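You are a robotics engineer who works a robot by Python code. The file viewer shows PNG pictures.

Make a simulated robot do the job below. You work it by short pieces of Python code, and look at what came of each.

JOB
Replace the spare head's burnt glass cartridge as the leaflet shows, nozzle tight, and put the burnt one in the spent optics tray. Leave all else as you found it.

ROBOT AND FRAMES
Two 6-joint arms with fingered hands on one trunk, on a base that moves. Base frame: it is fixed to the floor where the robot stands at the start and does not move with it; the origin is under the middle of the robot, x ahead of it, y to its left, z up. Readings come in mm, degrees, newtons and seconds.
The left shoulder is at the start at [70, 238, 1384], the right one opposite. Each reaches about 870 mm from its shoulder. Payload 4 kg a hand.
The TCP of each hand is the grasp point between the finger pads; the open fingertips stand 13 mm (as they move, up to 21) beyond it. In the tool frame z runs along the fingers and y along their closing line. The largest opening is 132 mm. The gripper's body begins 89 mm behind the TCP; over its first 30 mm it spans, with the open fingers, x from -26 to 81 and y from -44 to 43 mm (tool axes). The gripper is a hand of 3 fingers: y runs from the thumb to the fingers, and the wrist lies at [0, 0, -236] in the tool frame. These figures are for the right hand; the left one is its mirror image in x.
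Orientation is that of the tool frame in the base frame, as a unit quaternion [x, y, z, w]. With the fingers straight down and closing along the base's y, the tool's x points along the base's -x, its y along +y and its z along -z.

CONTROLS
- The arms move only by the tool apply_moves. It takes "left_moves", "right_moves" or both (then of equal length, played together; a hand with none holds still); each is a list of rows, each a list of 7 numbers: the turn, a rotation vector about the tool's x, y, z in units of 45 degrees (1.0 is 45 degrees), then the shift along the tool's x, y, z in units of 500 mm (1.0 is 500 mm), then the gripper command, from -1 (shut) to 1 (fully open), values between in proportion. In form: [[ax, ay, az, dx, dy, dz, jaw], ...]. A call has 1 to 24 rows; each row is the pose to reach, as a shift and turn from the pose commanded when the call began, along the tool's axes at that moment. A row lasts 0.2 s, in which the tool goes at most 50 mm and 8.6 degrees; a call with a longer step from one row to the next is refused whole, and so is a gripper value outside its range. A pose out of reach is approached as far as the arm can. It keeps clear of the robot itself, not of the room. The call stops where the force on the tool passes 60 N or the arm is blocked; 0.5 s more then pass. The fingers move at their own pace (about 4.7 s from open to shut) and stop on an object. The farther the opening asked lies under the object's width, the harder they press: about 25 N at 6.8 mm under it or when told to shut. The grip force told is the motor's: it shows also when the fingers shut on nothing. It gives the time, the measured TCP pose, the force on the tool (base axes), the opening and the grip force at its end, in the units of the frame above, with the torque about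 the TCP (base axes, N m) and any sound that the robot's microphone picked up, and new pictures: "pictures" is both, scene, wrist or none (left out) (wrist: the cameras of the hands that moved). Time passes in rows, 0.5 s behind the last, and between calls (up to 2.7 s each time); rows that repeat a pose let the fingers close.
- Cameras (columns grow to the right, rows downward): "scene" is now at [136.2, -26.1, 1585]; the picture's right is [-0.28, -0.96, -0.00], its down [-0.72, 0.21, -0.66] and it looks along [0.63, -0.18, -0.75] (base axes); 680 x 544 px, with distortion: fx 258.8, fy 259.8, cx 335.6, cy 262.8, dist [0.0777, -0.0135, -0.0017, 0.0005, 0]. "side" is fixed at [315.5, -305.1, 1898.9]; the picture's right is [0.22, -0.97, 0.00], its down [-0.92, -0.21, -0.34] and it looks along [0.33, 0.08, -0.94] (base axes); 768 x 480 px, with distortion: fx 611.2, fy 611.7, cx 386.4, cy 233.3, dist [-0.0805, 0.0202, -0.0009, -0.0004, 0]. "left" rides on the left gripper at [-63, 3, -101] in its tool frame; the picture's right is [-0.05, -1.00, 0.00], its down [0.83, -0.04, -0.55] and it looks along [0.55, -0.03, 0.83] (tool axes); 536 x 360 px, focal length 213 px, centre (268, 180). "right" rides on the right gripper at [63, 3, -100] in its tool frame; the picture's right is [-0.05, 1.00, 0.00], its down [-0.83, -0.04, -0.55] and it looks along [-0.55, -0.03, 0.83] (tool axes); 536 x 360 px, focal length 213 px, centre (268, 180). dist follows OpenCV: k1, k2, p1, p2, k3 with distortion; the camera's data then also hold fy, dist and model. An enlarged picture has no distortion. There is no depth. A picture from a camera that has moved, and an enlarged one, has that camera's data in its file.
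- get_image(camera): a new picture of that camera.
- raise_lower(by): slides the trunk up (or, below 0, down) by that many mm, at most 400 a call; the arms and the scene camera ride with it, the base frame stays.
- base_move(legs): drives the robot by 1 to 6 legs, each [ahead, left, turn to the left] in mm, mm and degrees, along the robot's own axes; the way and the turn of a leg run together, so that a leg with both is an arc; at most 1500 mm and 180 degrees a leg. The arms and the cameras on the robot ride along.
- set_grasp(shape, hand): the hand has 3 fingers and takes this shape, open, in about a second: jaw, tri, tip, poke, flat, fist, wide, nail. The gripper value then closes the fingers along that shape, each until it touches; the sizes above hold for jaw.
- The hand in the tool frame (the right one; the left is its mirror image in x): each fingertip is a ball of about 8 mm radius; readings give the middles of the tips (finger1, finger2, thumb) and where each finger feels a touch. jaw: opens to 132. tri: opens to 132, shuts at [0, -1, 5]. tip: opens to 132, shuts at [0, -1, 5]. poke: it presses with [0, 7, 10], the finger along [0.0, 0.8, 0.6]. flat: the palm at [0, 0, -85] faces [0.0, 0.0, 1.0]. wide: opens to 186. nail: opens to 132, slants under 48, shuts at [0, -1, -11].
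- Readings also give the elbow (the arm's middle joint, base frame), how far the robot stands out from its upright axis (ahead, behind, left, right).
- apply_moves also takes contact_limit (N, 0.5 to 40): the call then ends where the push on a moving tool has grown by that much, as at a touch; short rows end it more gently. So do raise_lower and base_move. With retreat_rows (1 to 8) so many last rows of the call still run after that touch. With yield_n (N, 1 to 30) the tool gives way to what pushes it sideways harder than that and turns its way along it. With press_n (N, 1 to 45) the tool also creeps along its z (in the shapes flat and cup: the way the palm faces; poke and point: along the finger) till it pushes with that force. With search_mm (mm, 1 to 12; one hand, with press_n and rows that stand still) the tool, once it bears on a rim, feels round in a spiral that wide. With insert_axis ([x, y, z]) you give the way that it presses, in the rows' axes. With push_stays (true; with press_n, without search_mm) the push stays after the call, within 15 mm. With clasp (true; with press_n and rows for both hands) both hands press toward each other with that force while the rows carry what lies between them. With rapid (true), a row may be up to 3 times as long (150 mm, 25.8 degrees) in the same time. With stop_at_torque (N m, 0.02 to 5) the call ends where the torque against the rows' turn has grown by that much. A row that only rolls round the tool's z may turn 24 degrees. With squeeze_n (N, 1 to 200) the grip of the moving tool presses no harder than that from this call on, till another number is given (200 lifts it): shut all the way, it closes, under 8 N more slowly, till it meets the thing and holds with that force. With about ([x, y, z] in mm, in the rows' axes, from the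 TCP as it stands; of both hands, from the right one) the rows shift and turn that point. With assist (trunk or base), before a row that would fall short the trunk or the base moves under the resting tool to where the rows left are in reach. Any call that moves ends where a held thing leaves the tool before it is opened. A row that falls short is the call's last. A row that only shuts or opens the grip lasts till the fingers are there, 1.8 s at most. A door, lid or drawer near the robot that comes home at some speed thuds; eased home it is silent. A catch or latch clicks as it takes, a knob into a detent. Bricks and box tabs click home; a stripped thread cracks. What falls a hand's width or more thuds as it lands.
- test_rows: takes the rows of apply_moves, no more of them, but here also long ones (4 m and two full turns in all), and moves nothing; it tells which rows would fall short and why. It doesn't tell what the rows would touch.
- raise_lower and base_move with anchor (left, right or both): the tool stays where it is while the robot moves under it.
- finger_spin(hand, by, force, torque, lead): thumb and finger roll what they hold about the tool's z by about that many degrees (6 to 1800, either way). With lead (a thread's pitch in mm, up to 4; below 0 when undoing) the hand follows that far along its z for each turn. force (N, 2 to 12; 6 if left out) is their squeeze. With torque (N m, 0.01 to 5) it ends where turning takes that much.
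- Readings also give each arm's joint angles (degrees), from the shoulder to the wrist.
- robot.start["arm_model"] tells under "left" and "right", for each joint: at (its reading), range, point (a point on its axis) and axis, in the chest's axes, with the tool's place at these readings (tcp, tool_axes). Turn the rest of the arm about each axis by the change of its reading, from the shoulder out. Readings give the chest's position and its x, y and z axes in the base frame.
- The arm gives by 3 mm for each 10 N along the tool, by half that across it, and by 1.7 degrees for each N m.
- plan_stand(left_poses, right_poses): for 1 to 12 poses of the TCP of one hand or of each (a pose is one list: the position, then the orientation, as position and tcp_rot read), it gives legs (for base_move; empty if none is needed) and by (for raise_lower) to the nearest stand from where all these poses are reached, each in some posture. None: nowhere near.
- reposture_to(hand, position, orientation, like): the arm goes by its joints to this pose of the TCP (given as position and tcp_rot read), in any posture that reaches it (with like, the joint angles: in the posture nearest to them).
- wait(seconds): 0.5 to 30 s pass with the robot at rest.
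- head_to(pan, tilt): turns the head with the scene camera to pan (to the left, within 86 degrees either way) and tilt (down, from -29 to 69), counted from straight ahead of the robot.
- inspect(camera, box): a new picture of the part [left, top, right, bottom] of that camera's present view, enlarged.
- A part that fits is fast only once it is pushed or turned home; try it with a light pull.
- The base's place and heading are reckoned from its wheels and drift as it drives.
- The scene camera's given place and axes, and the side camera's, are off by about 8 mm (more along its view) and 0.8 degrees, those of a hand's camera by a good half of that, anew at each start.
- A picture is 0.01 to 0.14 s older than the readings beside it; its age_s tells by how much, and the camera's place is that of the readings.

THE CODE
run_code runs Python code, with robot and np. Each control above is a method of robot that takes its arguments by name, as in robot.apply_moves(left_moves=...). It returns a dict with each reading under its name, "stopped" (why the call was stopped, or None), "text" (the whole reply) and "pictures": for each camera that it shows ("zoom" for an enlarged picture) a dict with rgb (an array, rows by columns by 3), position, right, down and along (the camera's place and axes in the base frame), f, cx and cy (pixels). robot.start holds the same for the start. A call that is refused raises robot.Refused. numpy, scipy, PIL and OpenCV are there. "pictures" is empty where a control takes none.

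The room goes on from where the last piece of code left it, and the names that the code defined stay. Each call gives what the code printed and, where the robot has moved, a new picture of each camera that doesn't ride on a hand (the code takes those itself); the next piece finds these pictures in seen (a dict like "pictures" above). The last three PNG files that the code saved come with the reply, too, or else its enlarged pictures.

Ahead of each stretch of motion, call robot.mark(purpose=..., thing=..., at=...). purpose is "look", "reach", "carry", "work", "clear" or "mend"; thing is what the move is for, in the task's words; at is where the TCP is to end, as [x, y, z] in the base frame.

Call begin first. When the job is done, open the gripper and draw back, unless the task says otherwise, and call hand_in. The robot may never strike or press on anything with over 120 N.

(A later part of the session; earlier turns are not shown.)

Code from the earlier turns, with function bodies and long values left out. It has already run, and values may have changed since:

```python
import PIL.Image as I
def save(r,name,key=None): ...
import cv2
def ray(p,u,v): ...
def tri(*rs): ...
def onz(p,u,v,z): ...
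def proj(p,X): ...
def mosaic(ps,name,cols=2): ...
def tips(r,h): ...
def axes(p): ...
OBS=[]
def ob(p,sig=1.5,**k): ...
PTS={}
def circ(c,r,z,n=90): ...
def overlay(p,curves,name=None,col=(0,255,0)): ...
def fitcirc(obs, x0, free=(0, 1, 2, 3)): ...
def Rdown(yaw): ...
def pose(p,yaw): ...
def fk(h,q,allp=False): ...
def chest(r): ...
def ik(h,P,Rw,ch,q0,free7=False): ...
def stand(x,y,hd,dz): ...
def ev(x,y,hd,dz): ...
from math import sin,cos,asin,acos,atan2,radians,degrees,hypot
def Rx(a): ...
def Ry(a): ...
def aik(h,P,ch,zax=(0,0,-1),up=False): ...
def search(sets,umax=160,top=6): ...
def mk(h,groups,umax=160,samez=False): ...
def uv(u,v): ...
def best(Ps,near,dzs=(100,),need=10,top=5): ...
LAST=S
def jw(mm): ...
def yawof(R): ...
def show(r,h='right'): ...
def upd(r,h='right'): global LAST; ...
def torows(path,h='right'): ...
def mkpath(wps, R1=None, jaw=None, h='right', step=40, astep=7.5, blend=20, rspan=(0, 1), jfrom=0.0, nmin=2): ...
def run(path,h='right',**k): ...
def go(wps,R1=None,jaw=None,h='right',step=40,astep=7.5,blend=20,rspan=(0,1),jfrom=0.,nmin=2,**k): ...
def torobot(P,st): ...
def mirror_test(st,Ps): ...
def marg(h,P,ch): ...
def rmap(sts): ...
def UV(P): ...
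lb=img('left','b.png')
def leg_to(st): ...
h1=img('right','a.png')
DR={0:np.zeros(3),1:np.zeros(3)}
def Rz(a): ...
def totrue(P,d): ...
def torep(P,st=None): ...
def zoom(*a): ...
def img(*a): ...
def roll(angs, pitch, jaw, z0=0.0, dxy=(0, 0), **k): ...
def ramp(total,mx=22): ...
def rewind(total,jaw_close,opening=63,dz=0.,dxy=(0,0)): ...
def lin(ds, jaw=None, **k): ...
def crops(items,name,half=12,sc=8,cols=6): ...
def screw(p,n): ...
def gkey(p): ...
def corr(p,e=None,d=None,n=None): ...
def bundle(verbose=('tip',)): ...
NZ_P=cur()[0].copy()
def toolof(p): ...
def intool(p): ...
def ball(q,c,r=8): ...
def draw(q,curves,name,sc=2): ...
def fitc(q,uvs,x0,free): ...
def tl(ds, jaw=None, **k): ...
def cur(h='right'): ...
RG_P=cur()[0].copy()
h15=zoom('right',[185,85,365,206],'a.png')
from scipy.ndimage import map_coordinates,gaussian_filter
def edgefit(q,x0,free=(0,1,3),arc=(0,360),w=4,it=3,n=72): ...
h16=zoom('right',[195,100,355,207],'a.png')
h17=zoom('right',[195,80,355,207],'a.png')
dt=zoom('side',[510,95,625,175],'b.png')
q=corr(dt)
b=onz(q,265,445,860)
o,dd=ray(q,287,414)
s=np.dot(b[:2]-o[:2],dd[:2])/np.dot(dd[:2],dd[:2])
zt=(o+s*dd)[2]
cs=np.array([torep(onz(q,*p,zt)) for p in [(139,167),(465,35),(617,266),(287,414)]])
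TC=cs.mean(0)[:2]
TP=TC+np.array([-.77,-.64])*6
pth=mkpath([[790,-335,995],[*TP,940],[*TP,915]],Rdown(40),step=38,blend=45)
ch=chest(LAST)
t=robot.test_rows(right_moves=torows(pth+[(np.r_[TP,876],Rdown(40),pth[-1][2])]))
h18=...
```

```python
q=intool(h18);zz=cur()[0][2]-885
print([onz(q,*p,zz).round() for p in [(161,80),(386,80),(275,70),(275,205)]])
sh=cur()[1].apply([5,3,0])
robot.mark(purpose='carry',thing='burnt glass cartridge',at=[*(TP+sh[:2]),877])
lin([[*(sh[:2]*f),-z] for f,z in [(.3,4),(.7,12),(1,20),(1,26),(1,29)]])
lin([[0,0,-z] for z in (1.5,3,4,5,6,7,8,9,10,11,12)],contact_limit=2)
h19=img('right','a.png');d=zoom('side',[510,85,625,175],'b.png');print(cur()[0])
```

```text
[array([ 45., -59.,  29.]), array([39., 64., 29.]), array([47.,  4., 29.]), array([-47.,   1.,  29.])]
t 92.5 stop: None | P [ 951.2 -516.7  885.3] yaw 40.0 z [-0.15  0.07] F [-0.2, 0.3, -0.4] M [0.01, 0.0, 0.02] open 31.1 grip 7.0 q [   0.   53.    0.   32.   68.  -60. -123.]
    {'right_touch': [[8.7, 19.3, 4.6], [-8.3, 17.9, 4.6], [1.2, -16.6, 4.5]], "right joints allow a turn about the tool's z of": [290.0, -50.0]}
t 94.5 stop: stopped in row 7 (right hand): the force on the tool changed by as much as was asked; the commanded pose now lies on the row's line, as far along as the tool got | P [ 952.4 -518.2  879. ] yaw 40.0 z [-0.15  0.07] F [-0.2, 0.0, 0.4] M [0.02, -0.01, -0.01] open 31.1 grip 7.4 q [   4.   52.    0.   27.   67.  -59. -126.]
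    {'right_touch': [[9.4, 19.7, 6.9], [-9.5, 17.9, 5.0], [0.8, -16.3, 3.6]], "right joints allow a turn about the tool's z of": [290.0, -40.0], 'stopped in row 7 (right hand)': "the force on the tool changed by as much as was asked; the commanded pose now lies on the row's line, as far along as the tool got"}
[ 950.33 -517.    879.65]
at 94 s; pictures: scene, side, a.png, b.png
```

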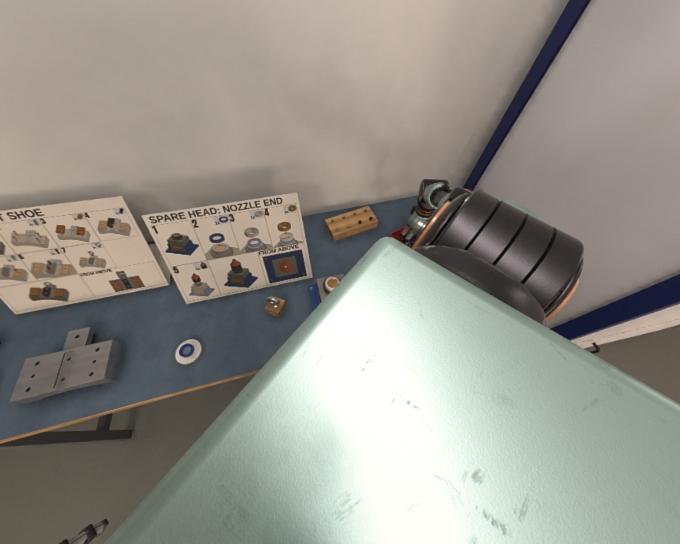

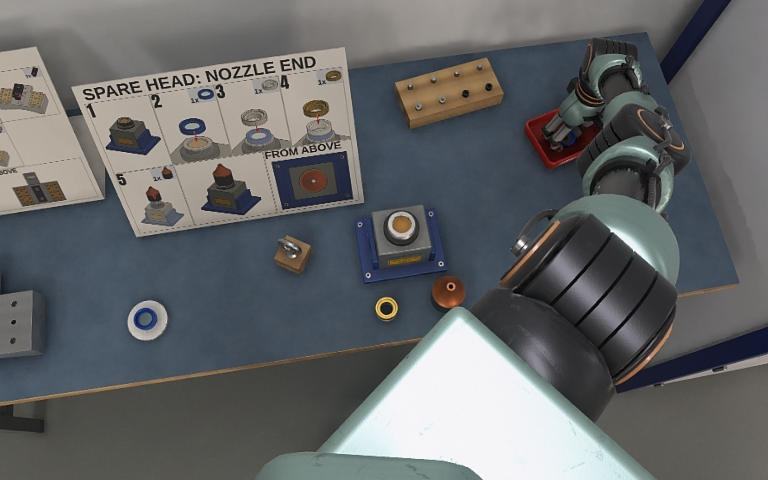

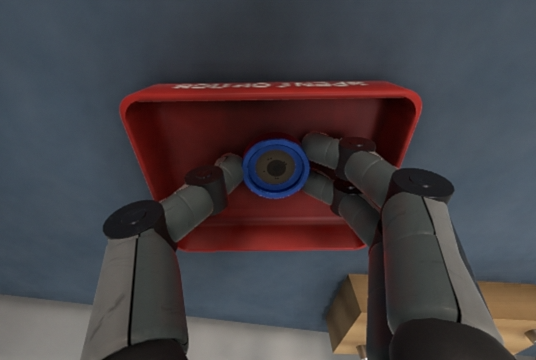

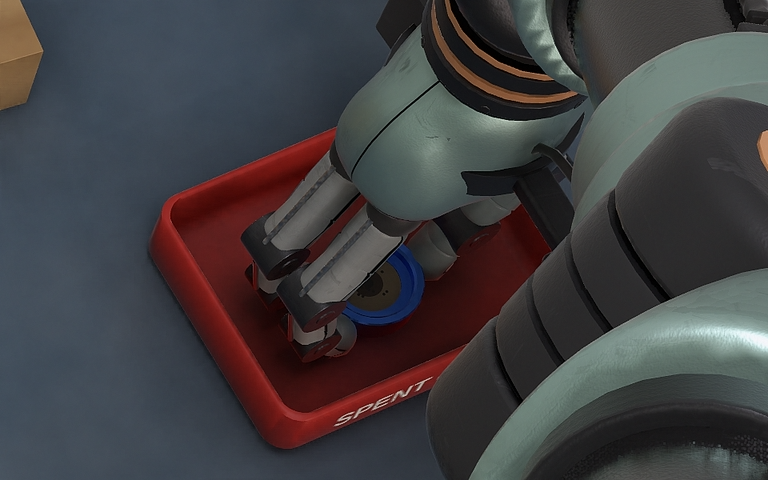

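```python
robot.mark(purpose='clear',thing='burnt glass cartridge',at=[940,-500,935])
lin([[0,0,0]],jaw=jw(46))
lin([[0,0,4],[0,0,14],[0,0,28],[-3,4,42],[-8,11,52],[-11,15,56]])
d=zoom('side',[510,85,625,175],'b.png');img('right','a.png')
need=[[434,140,880],[434,140,930],[669,-254,982],[669,-254,1050],[551,-257,874],[551,-257,1000],[596,-357,886],[596,-357,965]]
out=[]
for x in range(-60,61,10):
  for y in range(-260,-79,10):
    for hd in range(38,58,2):
        ch=stand(x,y,hd,103);ms=[marg('right',P,ch) for P in need];ms[0]+=5;ms[1]+=5
        out.append((round(float(min(ms)),1),x,y,hd))
out.sort(reverse=True);print(out[:12])
```

```text
t 95.6 stop: None | P [ 952.5 -518.2  879.1] yaw 40.0 z [-0.15  0.07] F [0.5, -0.6, 0.4] M [0.01, -0.01, 0.0] open 45.5 grip 0.1 q [   4.   52.    0.   27.   67.  -59. -126.]
    {'left_mean force': [0.2, 0.24, -0.1], 'right_mean force': [0.15, 0.13, 0.54], 'right_touch': [[11.8, 30.8, 15.2], None, None], "right joints allow a turn about the tool's z of": [290.0, -40.0]}
t 97.2 stop: None | P [ 939.3 -505.5  933.3] yaw 40.0 z [0. 0.] F [-0.1, 1.2, 0.3] M [0.01, -0.01, 0.0] open 46.1 grip 0.0 q [ -20.   64.    0.   56.   80.  -58. -106.]
    {"right joints allow a turn about the tool's z of": [270.0, -60.0]}
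[(8.8, -60, -160, 48), (8.8, -60, -200, 50), (8.6, -60, -130, 46), (8.6, -60, -190, 50), (8.3, -60, -170, 48), (8.0, -60, -140, 46), (7.8, -50, -200, 50), (7.8, -60, -80, 42), (7.8, -60, -110, 44), (7.8, -60, -180, 48), (7.4, -50, -210, 50), (7.4, -60, -150, 46)]
at 97 s; pictures: scene, side, b.png, a.png
```

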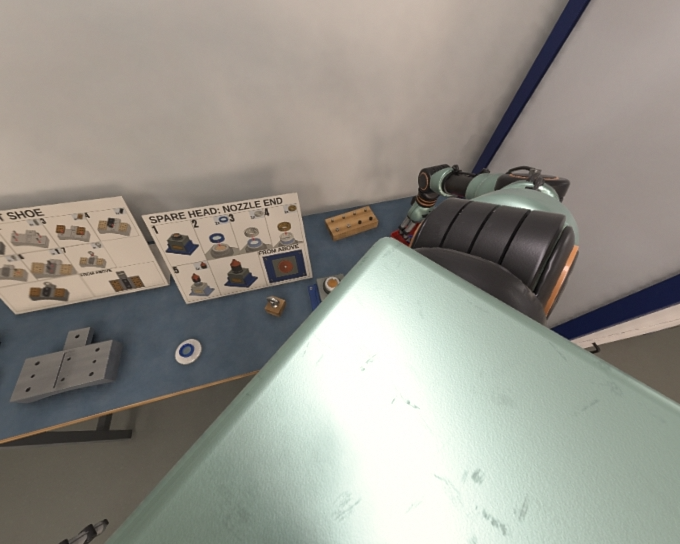

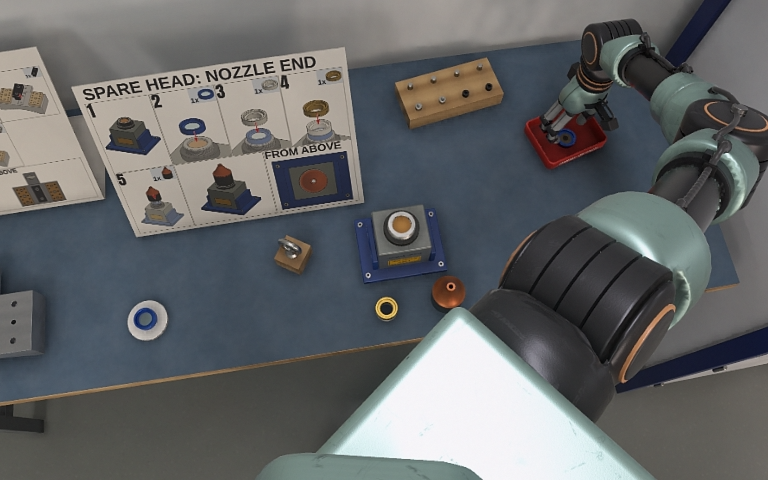

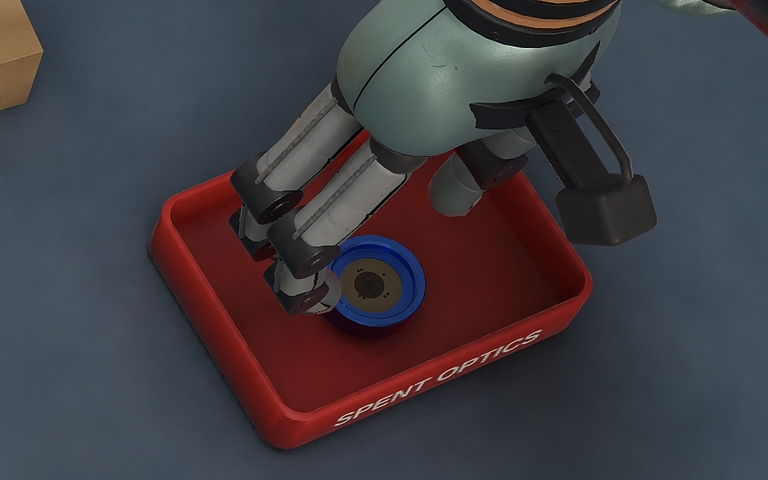

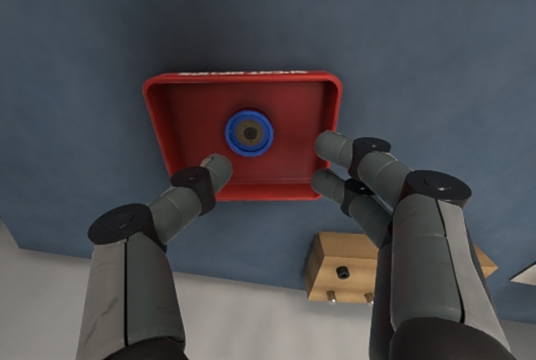

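```python
for px,z in [((225,232),100),((347,231),100),((300,335),850),((190,335),850),((395,335),850)]: print(px,UV(onz(corr(h1),*px,z)).round())
for px,z in [((528,172),100),((488,283),100)]: print(px,UV(onz(corr(lb),*px,z)).round())
C=(-55,-165,48)
print('corners',[UV(np.array([C[0],C[1],0])+Rz(radians(C[2]))@np.array([a,b,0])).round() for a,b in [(-235,205),(-235,-205),(-264,0)]])
x,y,hd=LAST['robot x, y, heading'];pr=torobot(cur()[0],(x,y,hd));pl=torobot(LAST['left_position'],(x,y,hd))
for f in np.linspace(0,1,5):
    s=np.array([x,y,hd])*(1-f)+np.array(C)*f;print((np.r_[s[:2],0]+Rz(radians(s[2]))@pr).round(),UV(np.r_[s[:2],0]+Rz(radians(s[2]))@pl).round())
for P in need: print(P,aik('right',P,stand(*C,103))[0].round())
I.fromarray(cv2.resize(h1['rgb'][170:,100:450],None,fx=2.5,fy=2.5,interpolation=cv2.INTER_CUBIC)).save('a.png')
```

```text
(225, 232) [-598. -152.]
(347, 231) [ -603. -1040.]
(300, 335) [-322. -587.]
(190, 335) [-315. -187.]
(395, 335) [-329. -933.]
(528, 172) [ -623. -1005.]
(488, 283) [-1847. -1028.]
corners [array([-414.,  -47.]), array([-238., -417.]), array([-353., -244.])]
[ 937. -504.  935.] [87. 66.]
[ 864. -493.  935.] [ 71. 133.]
[ 789. -481.  935.] [ 54. 199.]
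[ 713. -469.  935.] [ 37. 264.]
[ 634. -456.  935.] [ 20. 328.]
[434, 140, 880] [ 30.  -8.  45. -75.]
[434, 140, 930] [ 27.  -9.  59. -86.]
[669, -254, 982] [  8.  49.  66. -82.]
[669, -254, 1050] [  4.  58.  76. -87.]
[551, -257, 874] [-11.  41.  78. -70.]
[551, -257, 1000] [-26.  69. 100. -68.]
[596, -357, 886] [-15.  52.  67. -61.]
[596, -357, 965] [-34.  73.  82. -55.]
at 97 s; pictures: a.png
```

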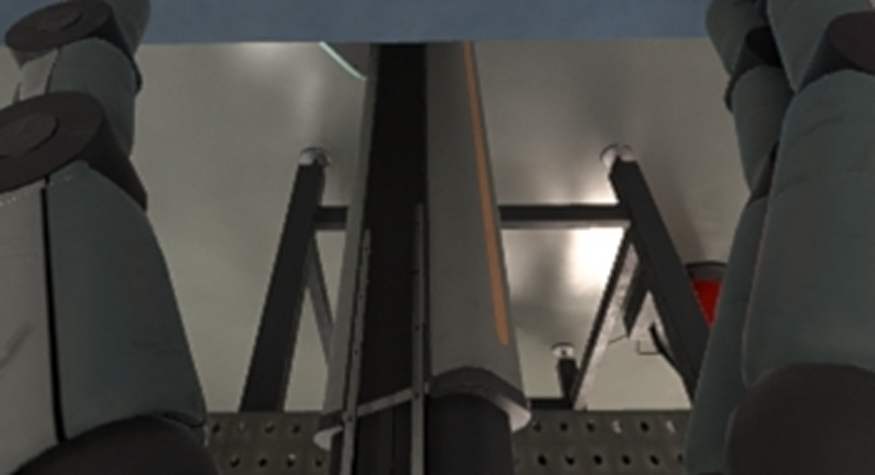

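```python
robot.mark(purpose='reach',thing='new glass cartridge',at=[434,140,881])
print(leg_to(C))
upd(robot.base_move(legs=[leg_to(C)]));print(LAST['robot x, y, heading'])
ST=2;DR[2]=DR[1].copy()
k1=img('right','a.png');sc3=img('scene')
c=proj(corr(sc3),[620,-260,900])[0];print(c)
s11=zoom('scene',[c[0]-55,c[1]-44,c[0]+55,c[1]+44],'b.png')
c=proj(corr(sc3),[520,40,880])[0];print(c)
s12=zoom('scene',[c[0]-70,c[1]-56,c[0]+70,c[1]+56],'c.png')
for p in (k1,s11,s12): print({n:proj(corr(p),PTS[n])[0].round(1).tolist() for n in ('bl','br','fl','fr','new','e1','e2','e4','lf','b1','b4')})
```

```text
[5.561909875670721, 324.42768807766464, -11.799999999999997]
t 99.5 stop: None | P [ 642.2 -460.2  931.9] yaw 28.0 z [-0.03  0.11] F [-0.4, 0.6, 0.3] M [0.03, 0.04, -0.04] open 46.1 grip 0.1 q [ -20.   64.    0.   56.   80.  -58. -106.]
[-46.6, -167.2, 48.0]
[358.19 243.48]
[275.43 273.75]
{'bl': [464.8, 261.5], 'br': [359.2, 258.6], 'fl': [520.2, 199.9], 'fr': [387.9, 195.1], 'new': [936.9, 203.9], 'e1': [596.0, 277.4], 'e2': [582.6, 262.6], 'e4': [654.8, 255.4], 'lf': [541.1, 297.9], 'b1': [320.5, 353.6], 'b4': [233.3, 358.2]}
{'bl': [189.0, 221.3], 'br': [370.1, 152.6], 'fl': [257.6, 335.8], 'fr': [445.1, 260.7], 'new': [-377.0, 615.1], 'e1': [-3.9, 282.6], 'e2': [74.9, 290.8], 'e4': [-19.5, 349.0], 'lf': [-32.4, 214.6], 'b1': [246.2, -89.6], 'b4': [409.0, -168.2]}
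{'bl': [620.9, 82.1], 'br': [763.8, 27.9], 'fl': [675.1, 172.5], 'fr': [823.0, 113.2], 'new': [174.4, 392.8], 'e1': [468.8, 130.5], 'e2': [530.9, 137.0], 'e4': [456.4, 182.9], 'lf': [446.3, 76.9], 'b1': [666.1, -163.2], 'b4': [794.5, -225.2]}
at 100 s; pictures: scene, side, a.png, b.png, c.png
```

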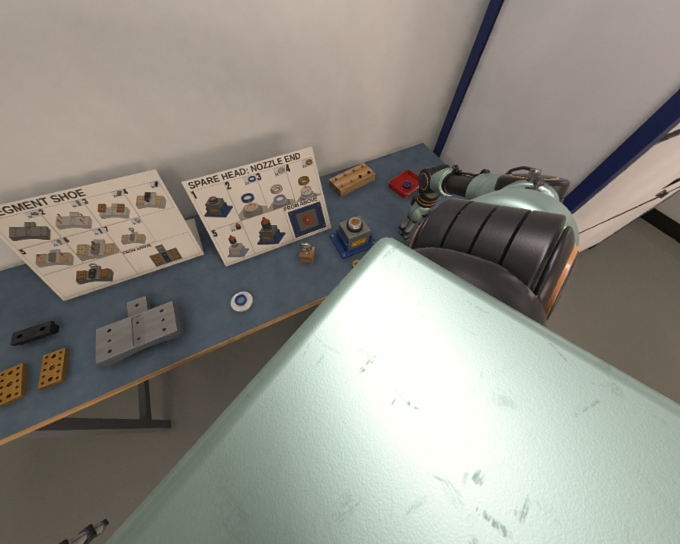

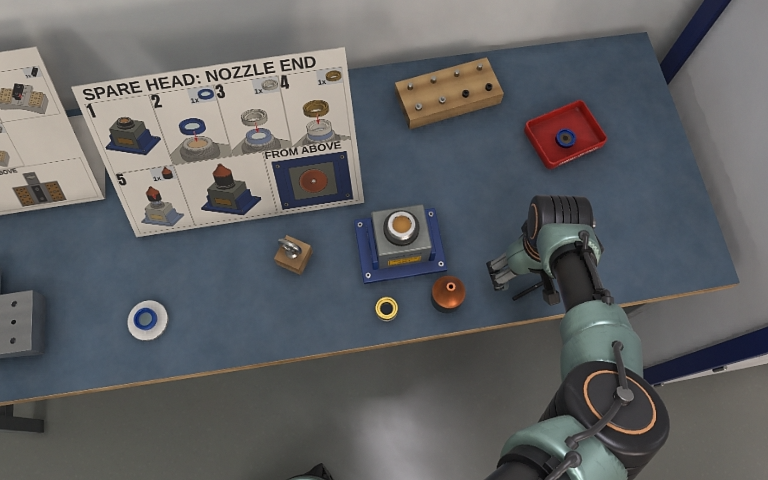

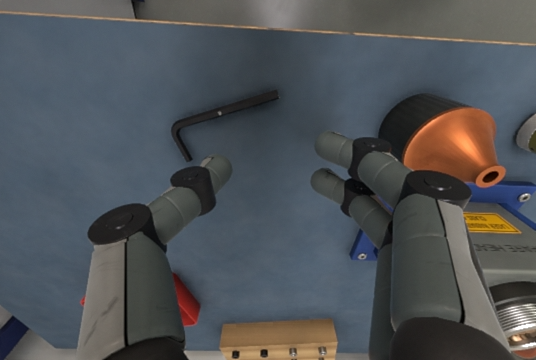

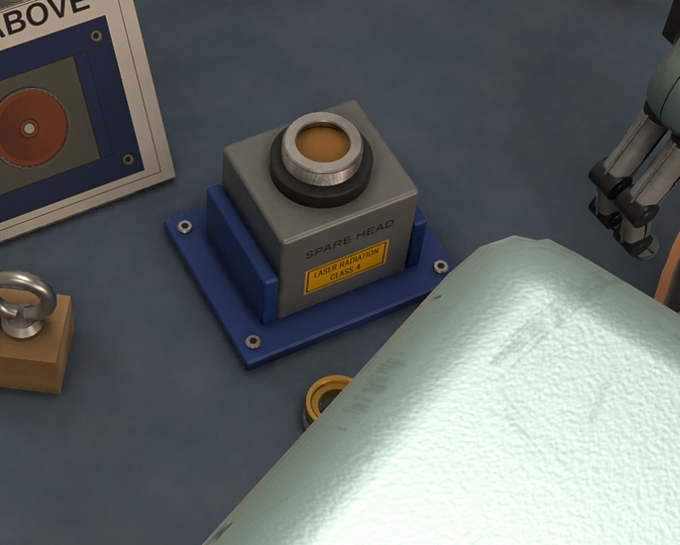

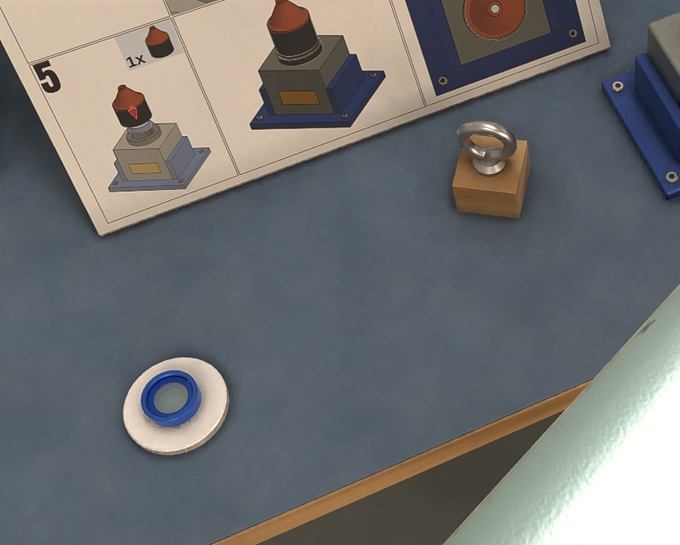

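```python
ob(s11,1,bl=(184.5,226.5),fl=(253,341.5),fr=(440.5,266.5));ob(s12,1,new=(170.3,396),lf=(443,80.5))
for n in ('br','fl'): s_=screw(k1,n);print(s_);ob(k1,.6,**{n:s_})
ob(k1,1,k1=(278,95),k2=(190,160))
bundle(('tip','new'))
HX=torep(PTS['tip'])[:2];NW=torep(PTS['new']);NP2=torep(totrue(NZ_P,DR[1]));RP2=torep(totrue(RG_P,DR[1]));print(HX,NW,NP2,RP2)
pth=mkpath([[632,-425,968],[560,-270,975],[455,70,935],[*NW[:2],903]],Rdown(42),jaw=jw(50),step=42,blend=45)
ch=chest(LAST)
for P,R,j in pth: print(P.round(),aik('right',P,ch) and aik('right',P,ch)[0].round(),np.linalg.norm(P[:2]-NP2[:2]).round(),np.linalg.norm(P[:2]-HX).round())
t=robot.test_rows(right_moves=torows(pth+[(np.r_[NW[:2],880],Rdown(42),pth[-1][2])]));print(len(pth),t['text'])
```

```text
[362.4  257.48]
[523.43 192.72]
scene [ 8.68 -3.94 -1.15 -0.14  0.86  0.48] [1.77 1.76 2.17 0.15 0.14 0.17]
side [-2.52 -0.16  0.08 -0.01  0.19 -0.3 ] [1.48 1.75 2.44 0.1  0.09 0.14]
left [ 0.6  -0.4  -2.06 -0.19  0.1   0.07] [1.43 1.6  1.36 0.21 0.17 0.18]
right [-2.32  0.29  2.23  0.06  0.07  0.06] [0.53 0.97 1.26 0.11 0.12 0.14]
drift 1 [-2.75  4.28 -0.02] [0.94 0.89 0.17]
drift 2 [ 1.22  2.25 -0.25] [1.19 1.23 0.2 ]
new [432.26 144.59 878.08] [1.31 1.41 1.95] rep [429.36 141.33 878.08]
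tip [ 666.56 -250.31 1037.52] [0.91 0.84 1.49] rep [ 665.35 -252.56 1037.52]
rms 0.49745598427609644 [('right', 'br', array([ 0.49, -2.75])), ('right', 'fl', array([0.62, 3.16]))]
[ 665.35 -252.56] [429.36 141.33 878.08] [ 592.04 -355.16  886.1 ] [ 546.84 -254.88  875.12]
[ 638. -449.  944.] [-23.  66.  60. -58.] 105.0 199.0
[ 630. -424.  962.] [-30.  71.  69. -56.] 79.0 175.0
[ 615. -388.  970.] [-33.  74.  78. -54.] 40.0 145.0
[ 598. -352.  971.] [-31.  73.  84. -57.] 7.0 120.0
[ 581. -315.  973.] [-27.  68.  90. -63.] 41.0 105.0
[ 565. -279.  974.] [-22.  62.  94. -70.] 81.0 104.0
[ 551. -241.  971.] [-16.  53.  96. -78.] 121.0 115.0
[ 539. -203.  967.] [-10.  44.  97. -85.] 161.0 135.0
[ 528. -165.  963.] [ -5.  36.  96. -90.] 201.0 163.0
[ 516. -127.  958.] [ -1.  28.  95. -94.] 241.0 195.0
[504. -89. 954.] [  3.  20.  93. -96.] 281.0 230.0
[492. -51. 949.] [  7.  13.  90. -96.] 320.0 266.0
[480. -13. 945.] [ 11.   7.  85. -96.] 360.0 303.0
[469.  26. 940.] [ 14.   2.  80. -94.] 400.0 341.0
[457.  63. 933.] [ 18.  -3.  73. -92.] 440.0 379.0
[444. 100. 922.] [ 23.  -7.  65. -87.] 478.0 416.0
[434. 127. 909.] [ 27.  -9.  55. -82.] 508.0 445.0
[429. 141. 903.] [ 29. -10.  50. -80.] 522.0 459.0
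18 every row is in reach
right fingertips at the last pose, as now bent (base frame): [[400.0, 158.0, 874.0], [419.0, 173.0, 875.0], [451.0, 119.0, 876.0]]
at 100 s; pictures: scene, side
```

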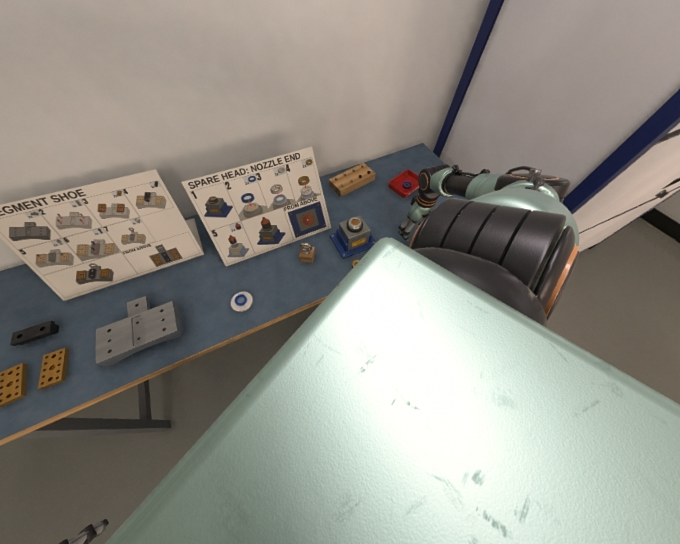

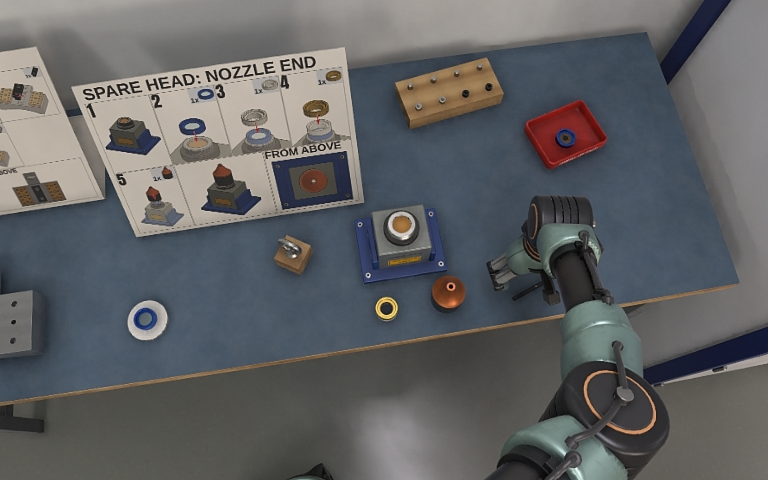

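```python
OBS[:]=[o for o in OBS if o[0] is not k1]
pth=mkpath([[636,-432,974],[560,-270,982],[450,80,938],[*NW[:2],904]],Rdown(42),jaw=jw(50),step=42,blend=45)
t=robot.test_rows(right_moves=torows(pth));print(len(pth),t['text'])
if 'fall short' not in t['text']:
    robot.mark(purpose='reach',thing='new glass cartridge',at=[*NW[:2],881])
    run(pth)
    k2=zoom('right',[185,85,365,206],'a.png');print(cur()[0]);P,R=cur();print(R.inv().apply(NW-P))
    print(edgefit(intool(k2),[*R.inv().apply(NW-P)[:2],19,P[2]-878],w=8))
```

```text
18 every row is in reach
right fingertips at the last pose, as now bent (base frame): [[400.0, 158.0, 898.0], [419.0, 173.0, 899.0], [451.0, 119.0, 900.0]]
t 104.2 stop: None | P [430.7 144.8 904.5] yaw 41.6 z [ 0.25 -0.03] F [-0.1, -0.1, -0.3] M [-0.01, 0.05, -0.01] open 49.9 grip 0.0 q [ 28. -10.   0.  52.  -9. -80. -78.]
    {"right joints allow a turn about the tool's z of": [250.0, -90.0]}
[430.04 144.91 903.95]
[ 3.02 -2.08 25.86]
(array([ 1.52, -1.35, 19.  , 29.5 ]), 0.28, 54)
at 104 s; pictures: scene, side, a.png
```

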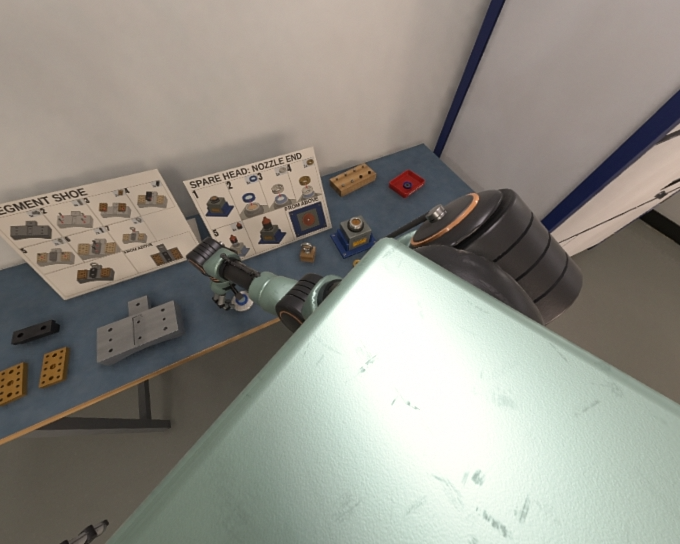

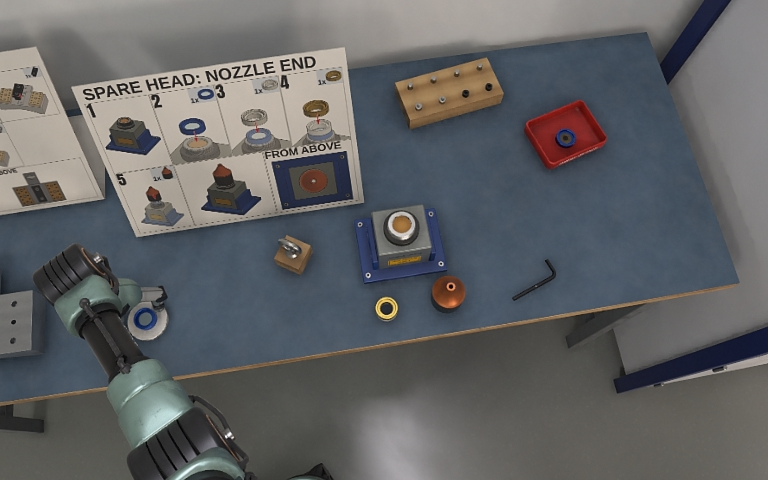

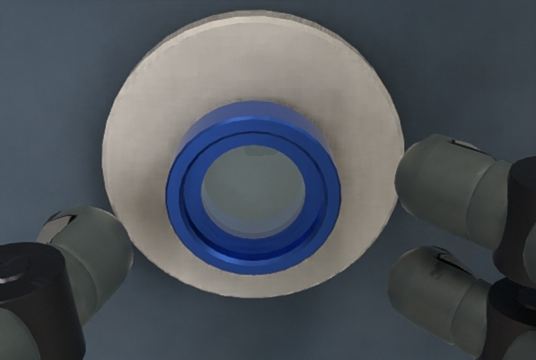

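```python
k3=zoom('right',[220,112,320,194],'b.png')
q=intool(k2)
x0,e=fitc(q,[(165.3,196),(341.3,192),(253,116),(254,275)],[2,-1,19,27],(0,1,3));print(x0,e)
q3=intool(k3)
xa=edgefit(q3,x0,arc=(60,300));print('silhouette',xa);xn=edgefit(q3,xa[0],w=2.5);print(xn)
xp,e=fitc(q,[(102,165),(260,297.5),(245,16),(390,98),(150,262)],[2,-1,35,39],(0,1,3));print('pad',xp,e,edgefit(q,xp,arc=(100,300),w=2.5))
print('burnt, same way',edgefit(intool(h15),[.2,.7,19,23.6],arc=(70,290)))
draw(q3,[circ(xn[0],19,xn[0][3]),circ(xn[0],19,xn[0][3]+9)],'a.png')
```

```text
[-0.31 -1.14 19.   25.6 ] 0.02696874182564499
silhouette (array([-0.19, -1.18, 19.  , 25.49]), 0.05, 72)
(array([-0.23, -1.19, 19.  , 25.53]), 0.05, 72)
pad [-0.04 -1.22 35.   38.78] 0.10809692833043934 (array([ 0.34, -1.03, 35.  , 38.42]), 0.12, 71)
burnt, same way (array([ 0.13,  0.72, 19.  , 23.54]), 0.11, 70)
at 104 s; pictures: b.png, a.png
```

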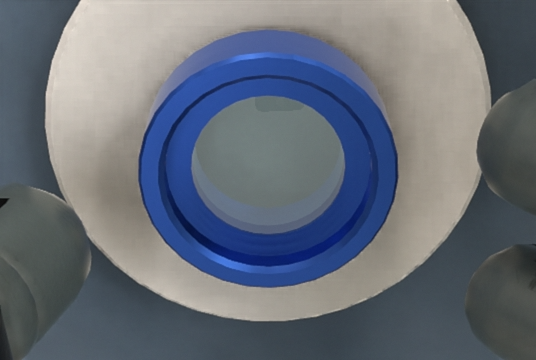

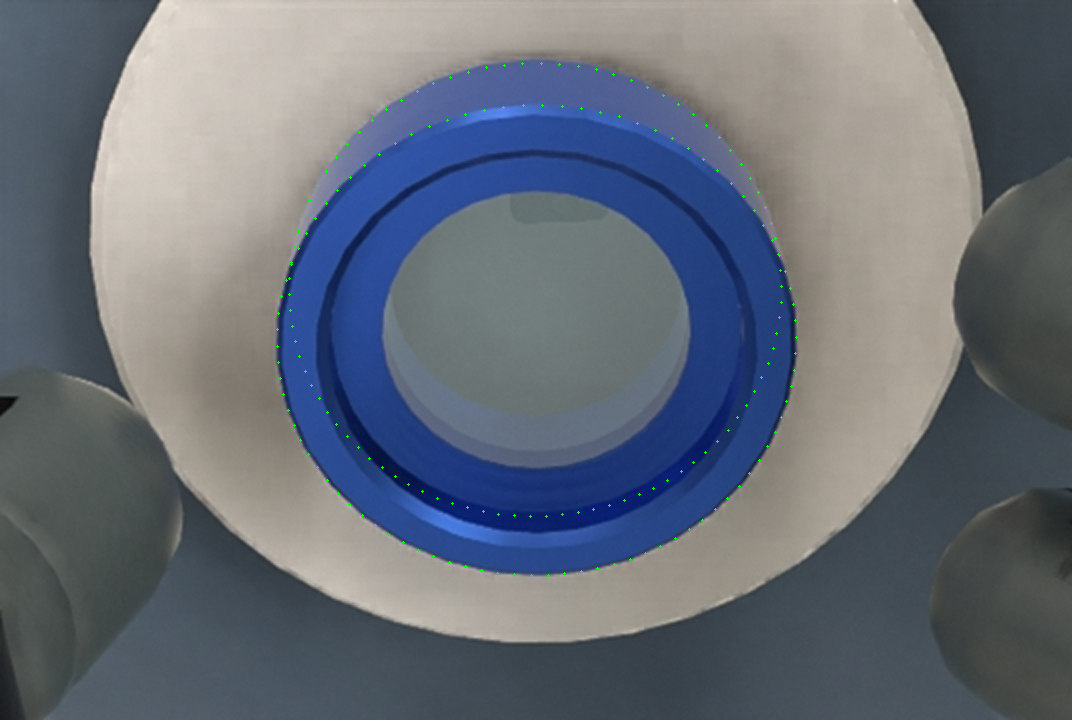

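```python
def ringfit(p,guess,rng=3,arc=(55,305),r=19):
    q=intool(p);G=gaussian_filter(q['rgb'].astype(float),(1,1,0));t=np.radians(np.linspace(*arc,50));best_=(-1,None)
    for dx in np.arange(-rng,rng+.1,.4):
      for dy in np.arange(-rng,rng+.1,.4):
        for dz in np.arange(-rng,rng+.1,1.):
            x=np.array(guess)+[dx,dy,dz]
            a,b=[proj(q,np.c_[x[0]+k*np.cos(t),x[1]+k*np.sin(t),np.full(50,x[2])]).round().astype(int) for k in (r-.35,r+.35)]
            a=np.clip(a,0,[535,359]);b=np.clip(b,0,[535,359])
            s=np.sqrt(np.linalg.norm(G[a[:,1],a[:,0]]-G[b[:,1],b[:,0]],axis=1)).mean()
            if s>best_[0]: best_=(s,x)
    x=best_[1];return edgefit(q,[x[0],x[1],r,x[2]],arc=arc,w=3)
robot.mark(purpose='reach',thing='new glass cartridge',at=[*NW[:2],881])
tl([[-.6*f,-2.6*f,z] for f,z in [(.4,3),(.8,9),(1,16),(1,20.5),(1,22.6)]],jaw=jw(43))
k4=zoom('right',[215,125,335,210],'a.png');f4=ringfit(k4,[.4,1.4,2.8]);print(f4)
```

```text
t 105.6 stop: None | P [432.6 142.1 882.7] yaw 41.6 z [0.32 0.12] F [-0.7, -0.6, 2.0] M [0.05, 0.06, 0.01] open 44.4 grip 0.0 q [ 30.  -9.   0.  45.  -8. -76. -77.]
    {'right_touch': [[12.8, 28.7, 14.1], [-8.5, 30.7, 13.7], None], "right joints allow a turn about the tool's z of": [250.0, -90.0]}
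(array([-0.37,  2.22, 19.  ,  4.65]), 0.09, 69)
at 106 s; pictures: scene, side, a.png
```

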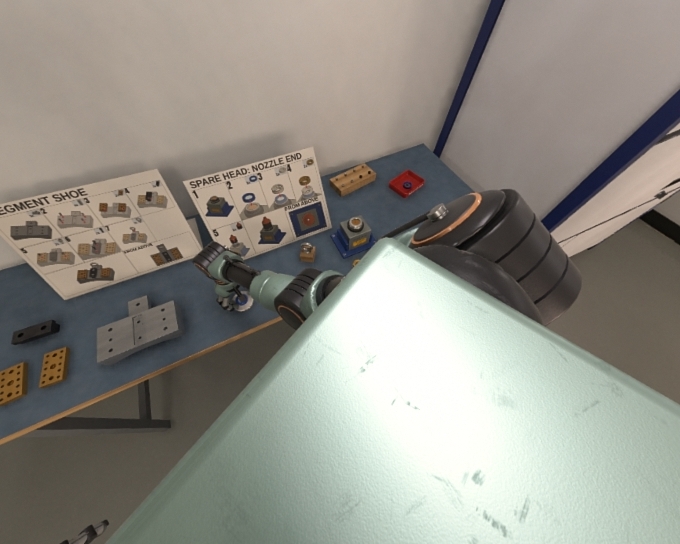

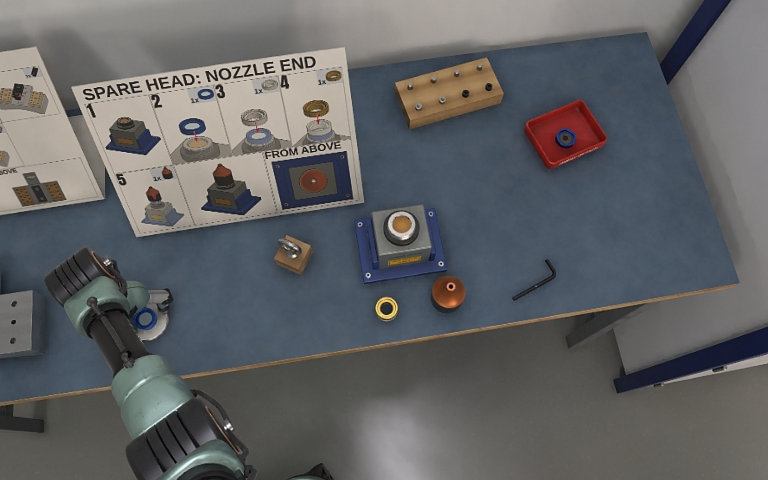

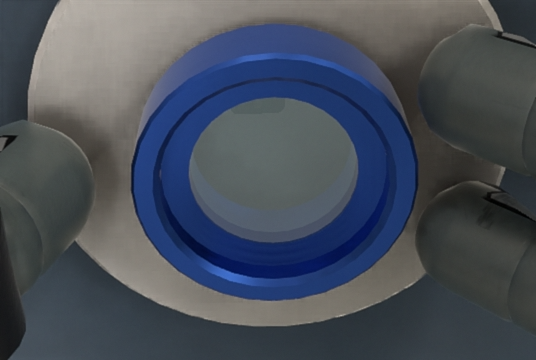

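```python
sc4=img('scene');c=proj(corr(sc4),PTS['new'])[0]
s=zoom('scene',[c[0]-25,c[1]-20,c[0]+25,c[1]+20],'a.png')
d=zoom('side',[110,290,190,345],'b.png')
k5=zoom('right',[170,105,380,246],'c.png');print(ringfit(k5,[-.4,2.2,4.6],rng=1.6),cur()[0],LAST['right_fingertips'])
print(edgefit(intool(k5),[0,2.3,35,17.6],arc=(120,240),w=4,free=(3,)))
```

```text
(array([-0.52,  2.13, 19.  ,  5.  ]), 0.13, 72) [432.02 143.1  882.74] [[12.6, 28.8, 5.5], [-11.6, 30.3, 5.3], [-0.3, -30.5, 4.1]]
(array([ 0.  ,  2.3 , 35.  , 17.86]), 0.11, 62)
at 106 s; pictures: a.png, b.png, c.png
```

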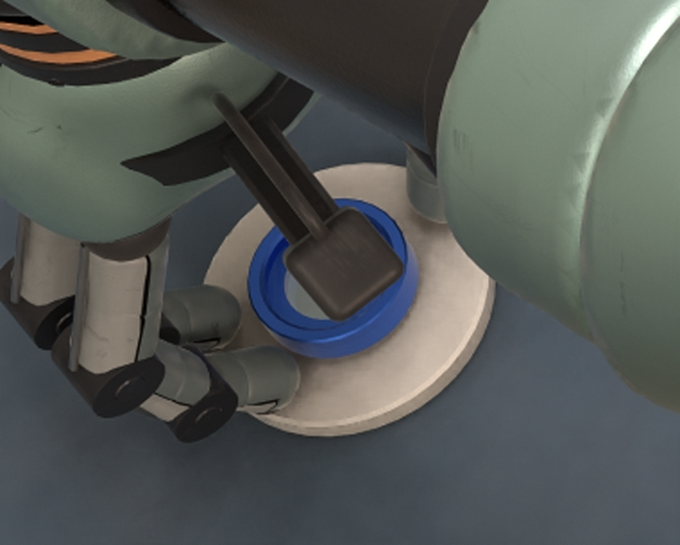

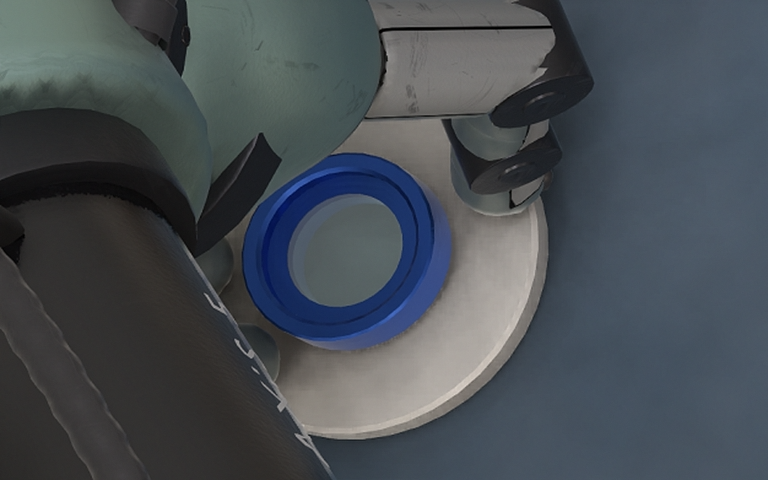

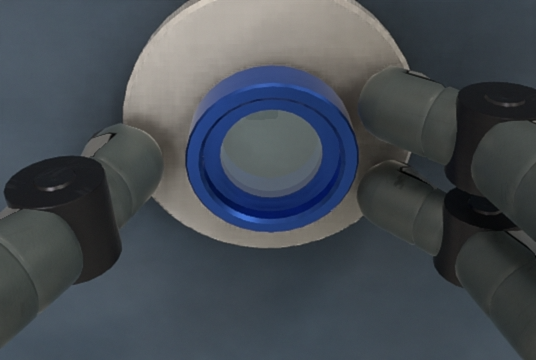

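```python
tl([[0,0,0]],jaw=jw(24),squeeze_n=7)
print(LAST['right_fingertips'])
k6=zoom('right',[215,125,335,210],'a.png');print(ringfit(k6,[0,1.5,4],rng=2.4))
s=zoom('scene',[c[0]-25,c[1]-20,c[0]+25,c[1]+20],'b.png')
```

```text
t 107.1 stop: None | P [432.8 142.2 882.7] yaw 41.6 z [0.11 0.04] F [-0.1, 0.5, 3.0] M [0.02, 0.02, 0.02] open 30.9 grip 6.6 q [ 30.  -9.   0.  45.  -8. -76. -77.]
    {'left_mean force': [-0.08, 0.14, -0.18], 'right_mean force': [-0.19, 0.32, 3.31], 'right_touch': [[9.9, 18.3, 9.2], [-8.3, 15.9, 5.7], [0.4, -19.5, 6.1]], "right joints allow a turn about the tool's z of": [250.0, -90.0]}
[[12.4, 22.7, 5.6], [-11.7, 21.5, 4.8], [-0.2, -24.6, 3.7]]
(array([ 0.04,  0.25, 19.  ,  5.11]), 0.09, 57)
at 107 s; pictures: scene, side, a.png, b.png
```

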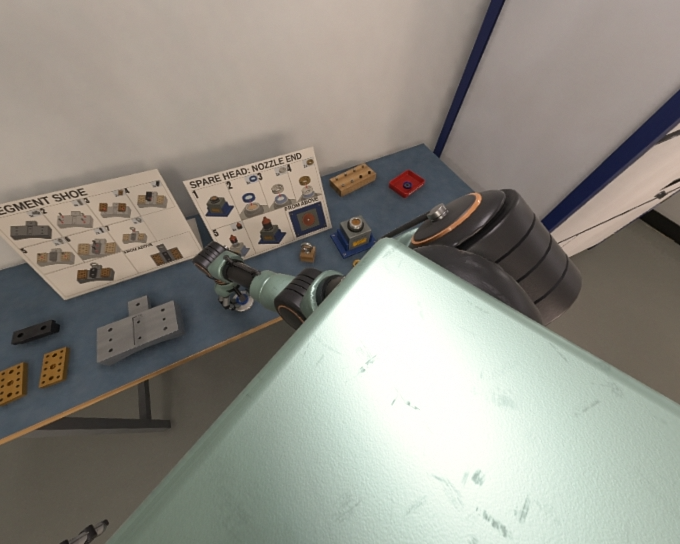

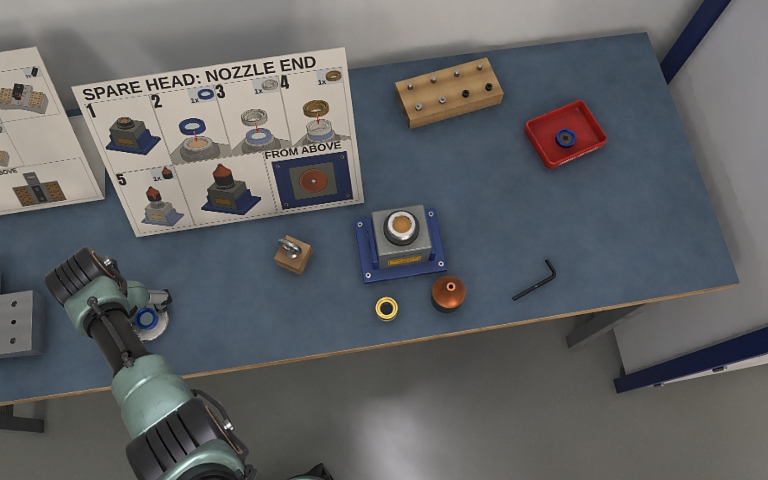

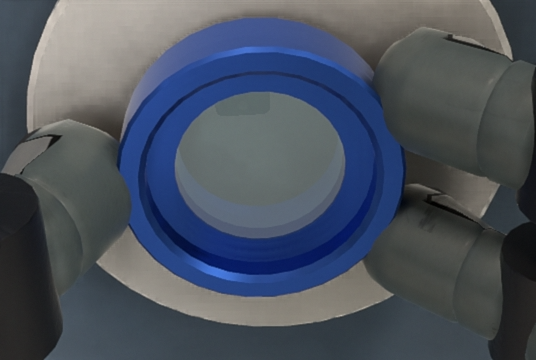

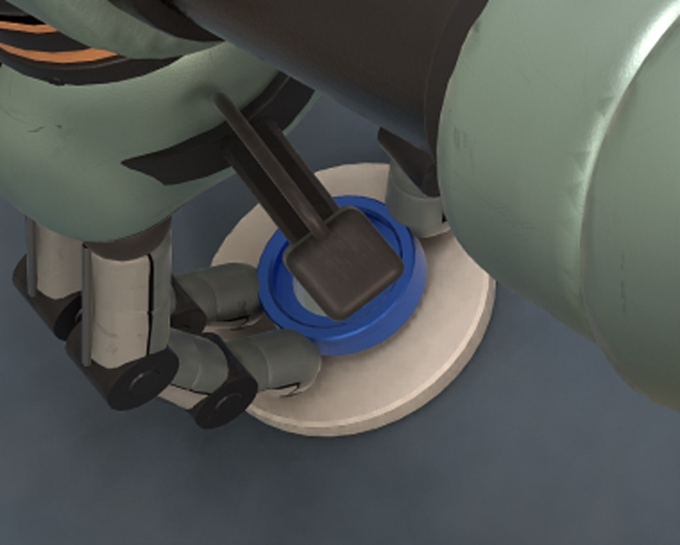

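```python
robot.mark(purpose='carry',thing='new glass cartridge',at=[*HX,985])
lin([[0,0,z] for z in (1,2.5,5,8,10)])
print(LAST['right_fingertips'])
k7=zoom('right',[215,125,335,210],'a.png');print(ringfit(k7,[0,1.,5],rng=2.4))
s=zoom('scene',[c[0]-25,c[1]-20,c[0]+25,c[1]+20],'b.png');d=zoom('side',[110,290,190,345],'c.png')
```

```text
t 108.4 stop: None | P [432.  142.  890.6] yaw 42.2 z [ 0.3  -0.13] F [-0.2, -0.1, -0.5] M [-0.04, 0.02, 0.0] open 29.5 grip 6.8 q [ 29.  -9.   0.  48.  -9. -78. -78.]
    {'right_touch': [[9.3, 16.6, 4.9], [-7.8, 15.9, 5.1], [0.4, -19.0, 3.6]], "right joints allow a turn about the tool's z of": [250.0, -90.0]}
[[12.4, 22.4, 5.2], [-11.7, 21.5, 4.8], [-0.2, -24.6, 3.7]]
(array([-0.55, -0.2 , 19.  ,  6.42]), 0.1, 52)
at 108 s; pictures: scene, side, a.png, b.png, c.png
```

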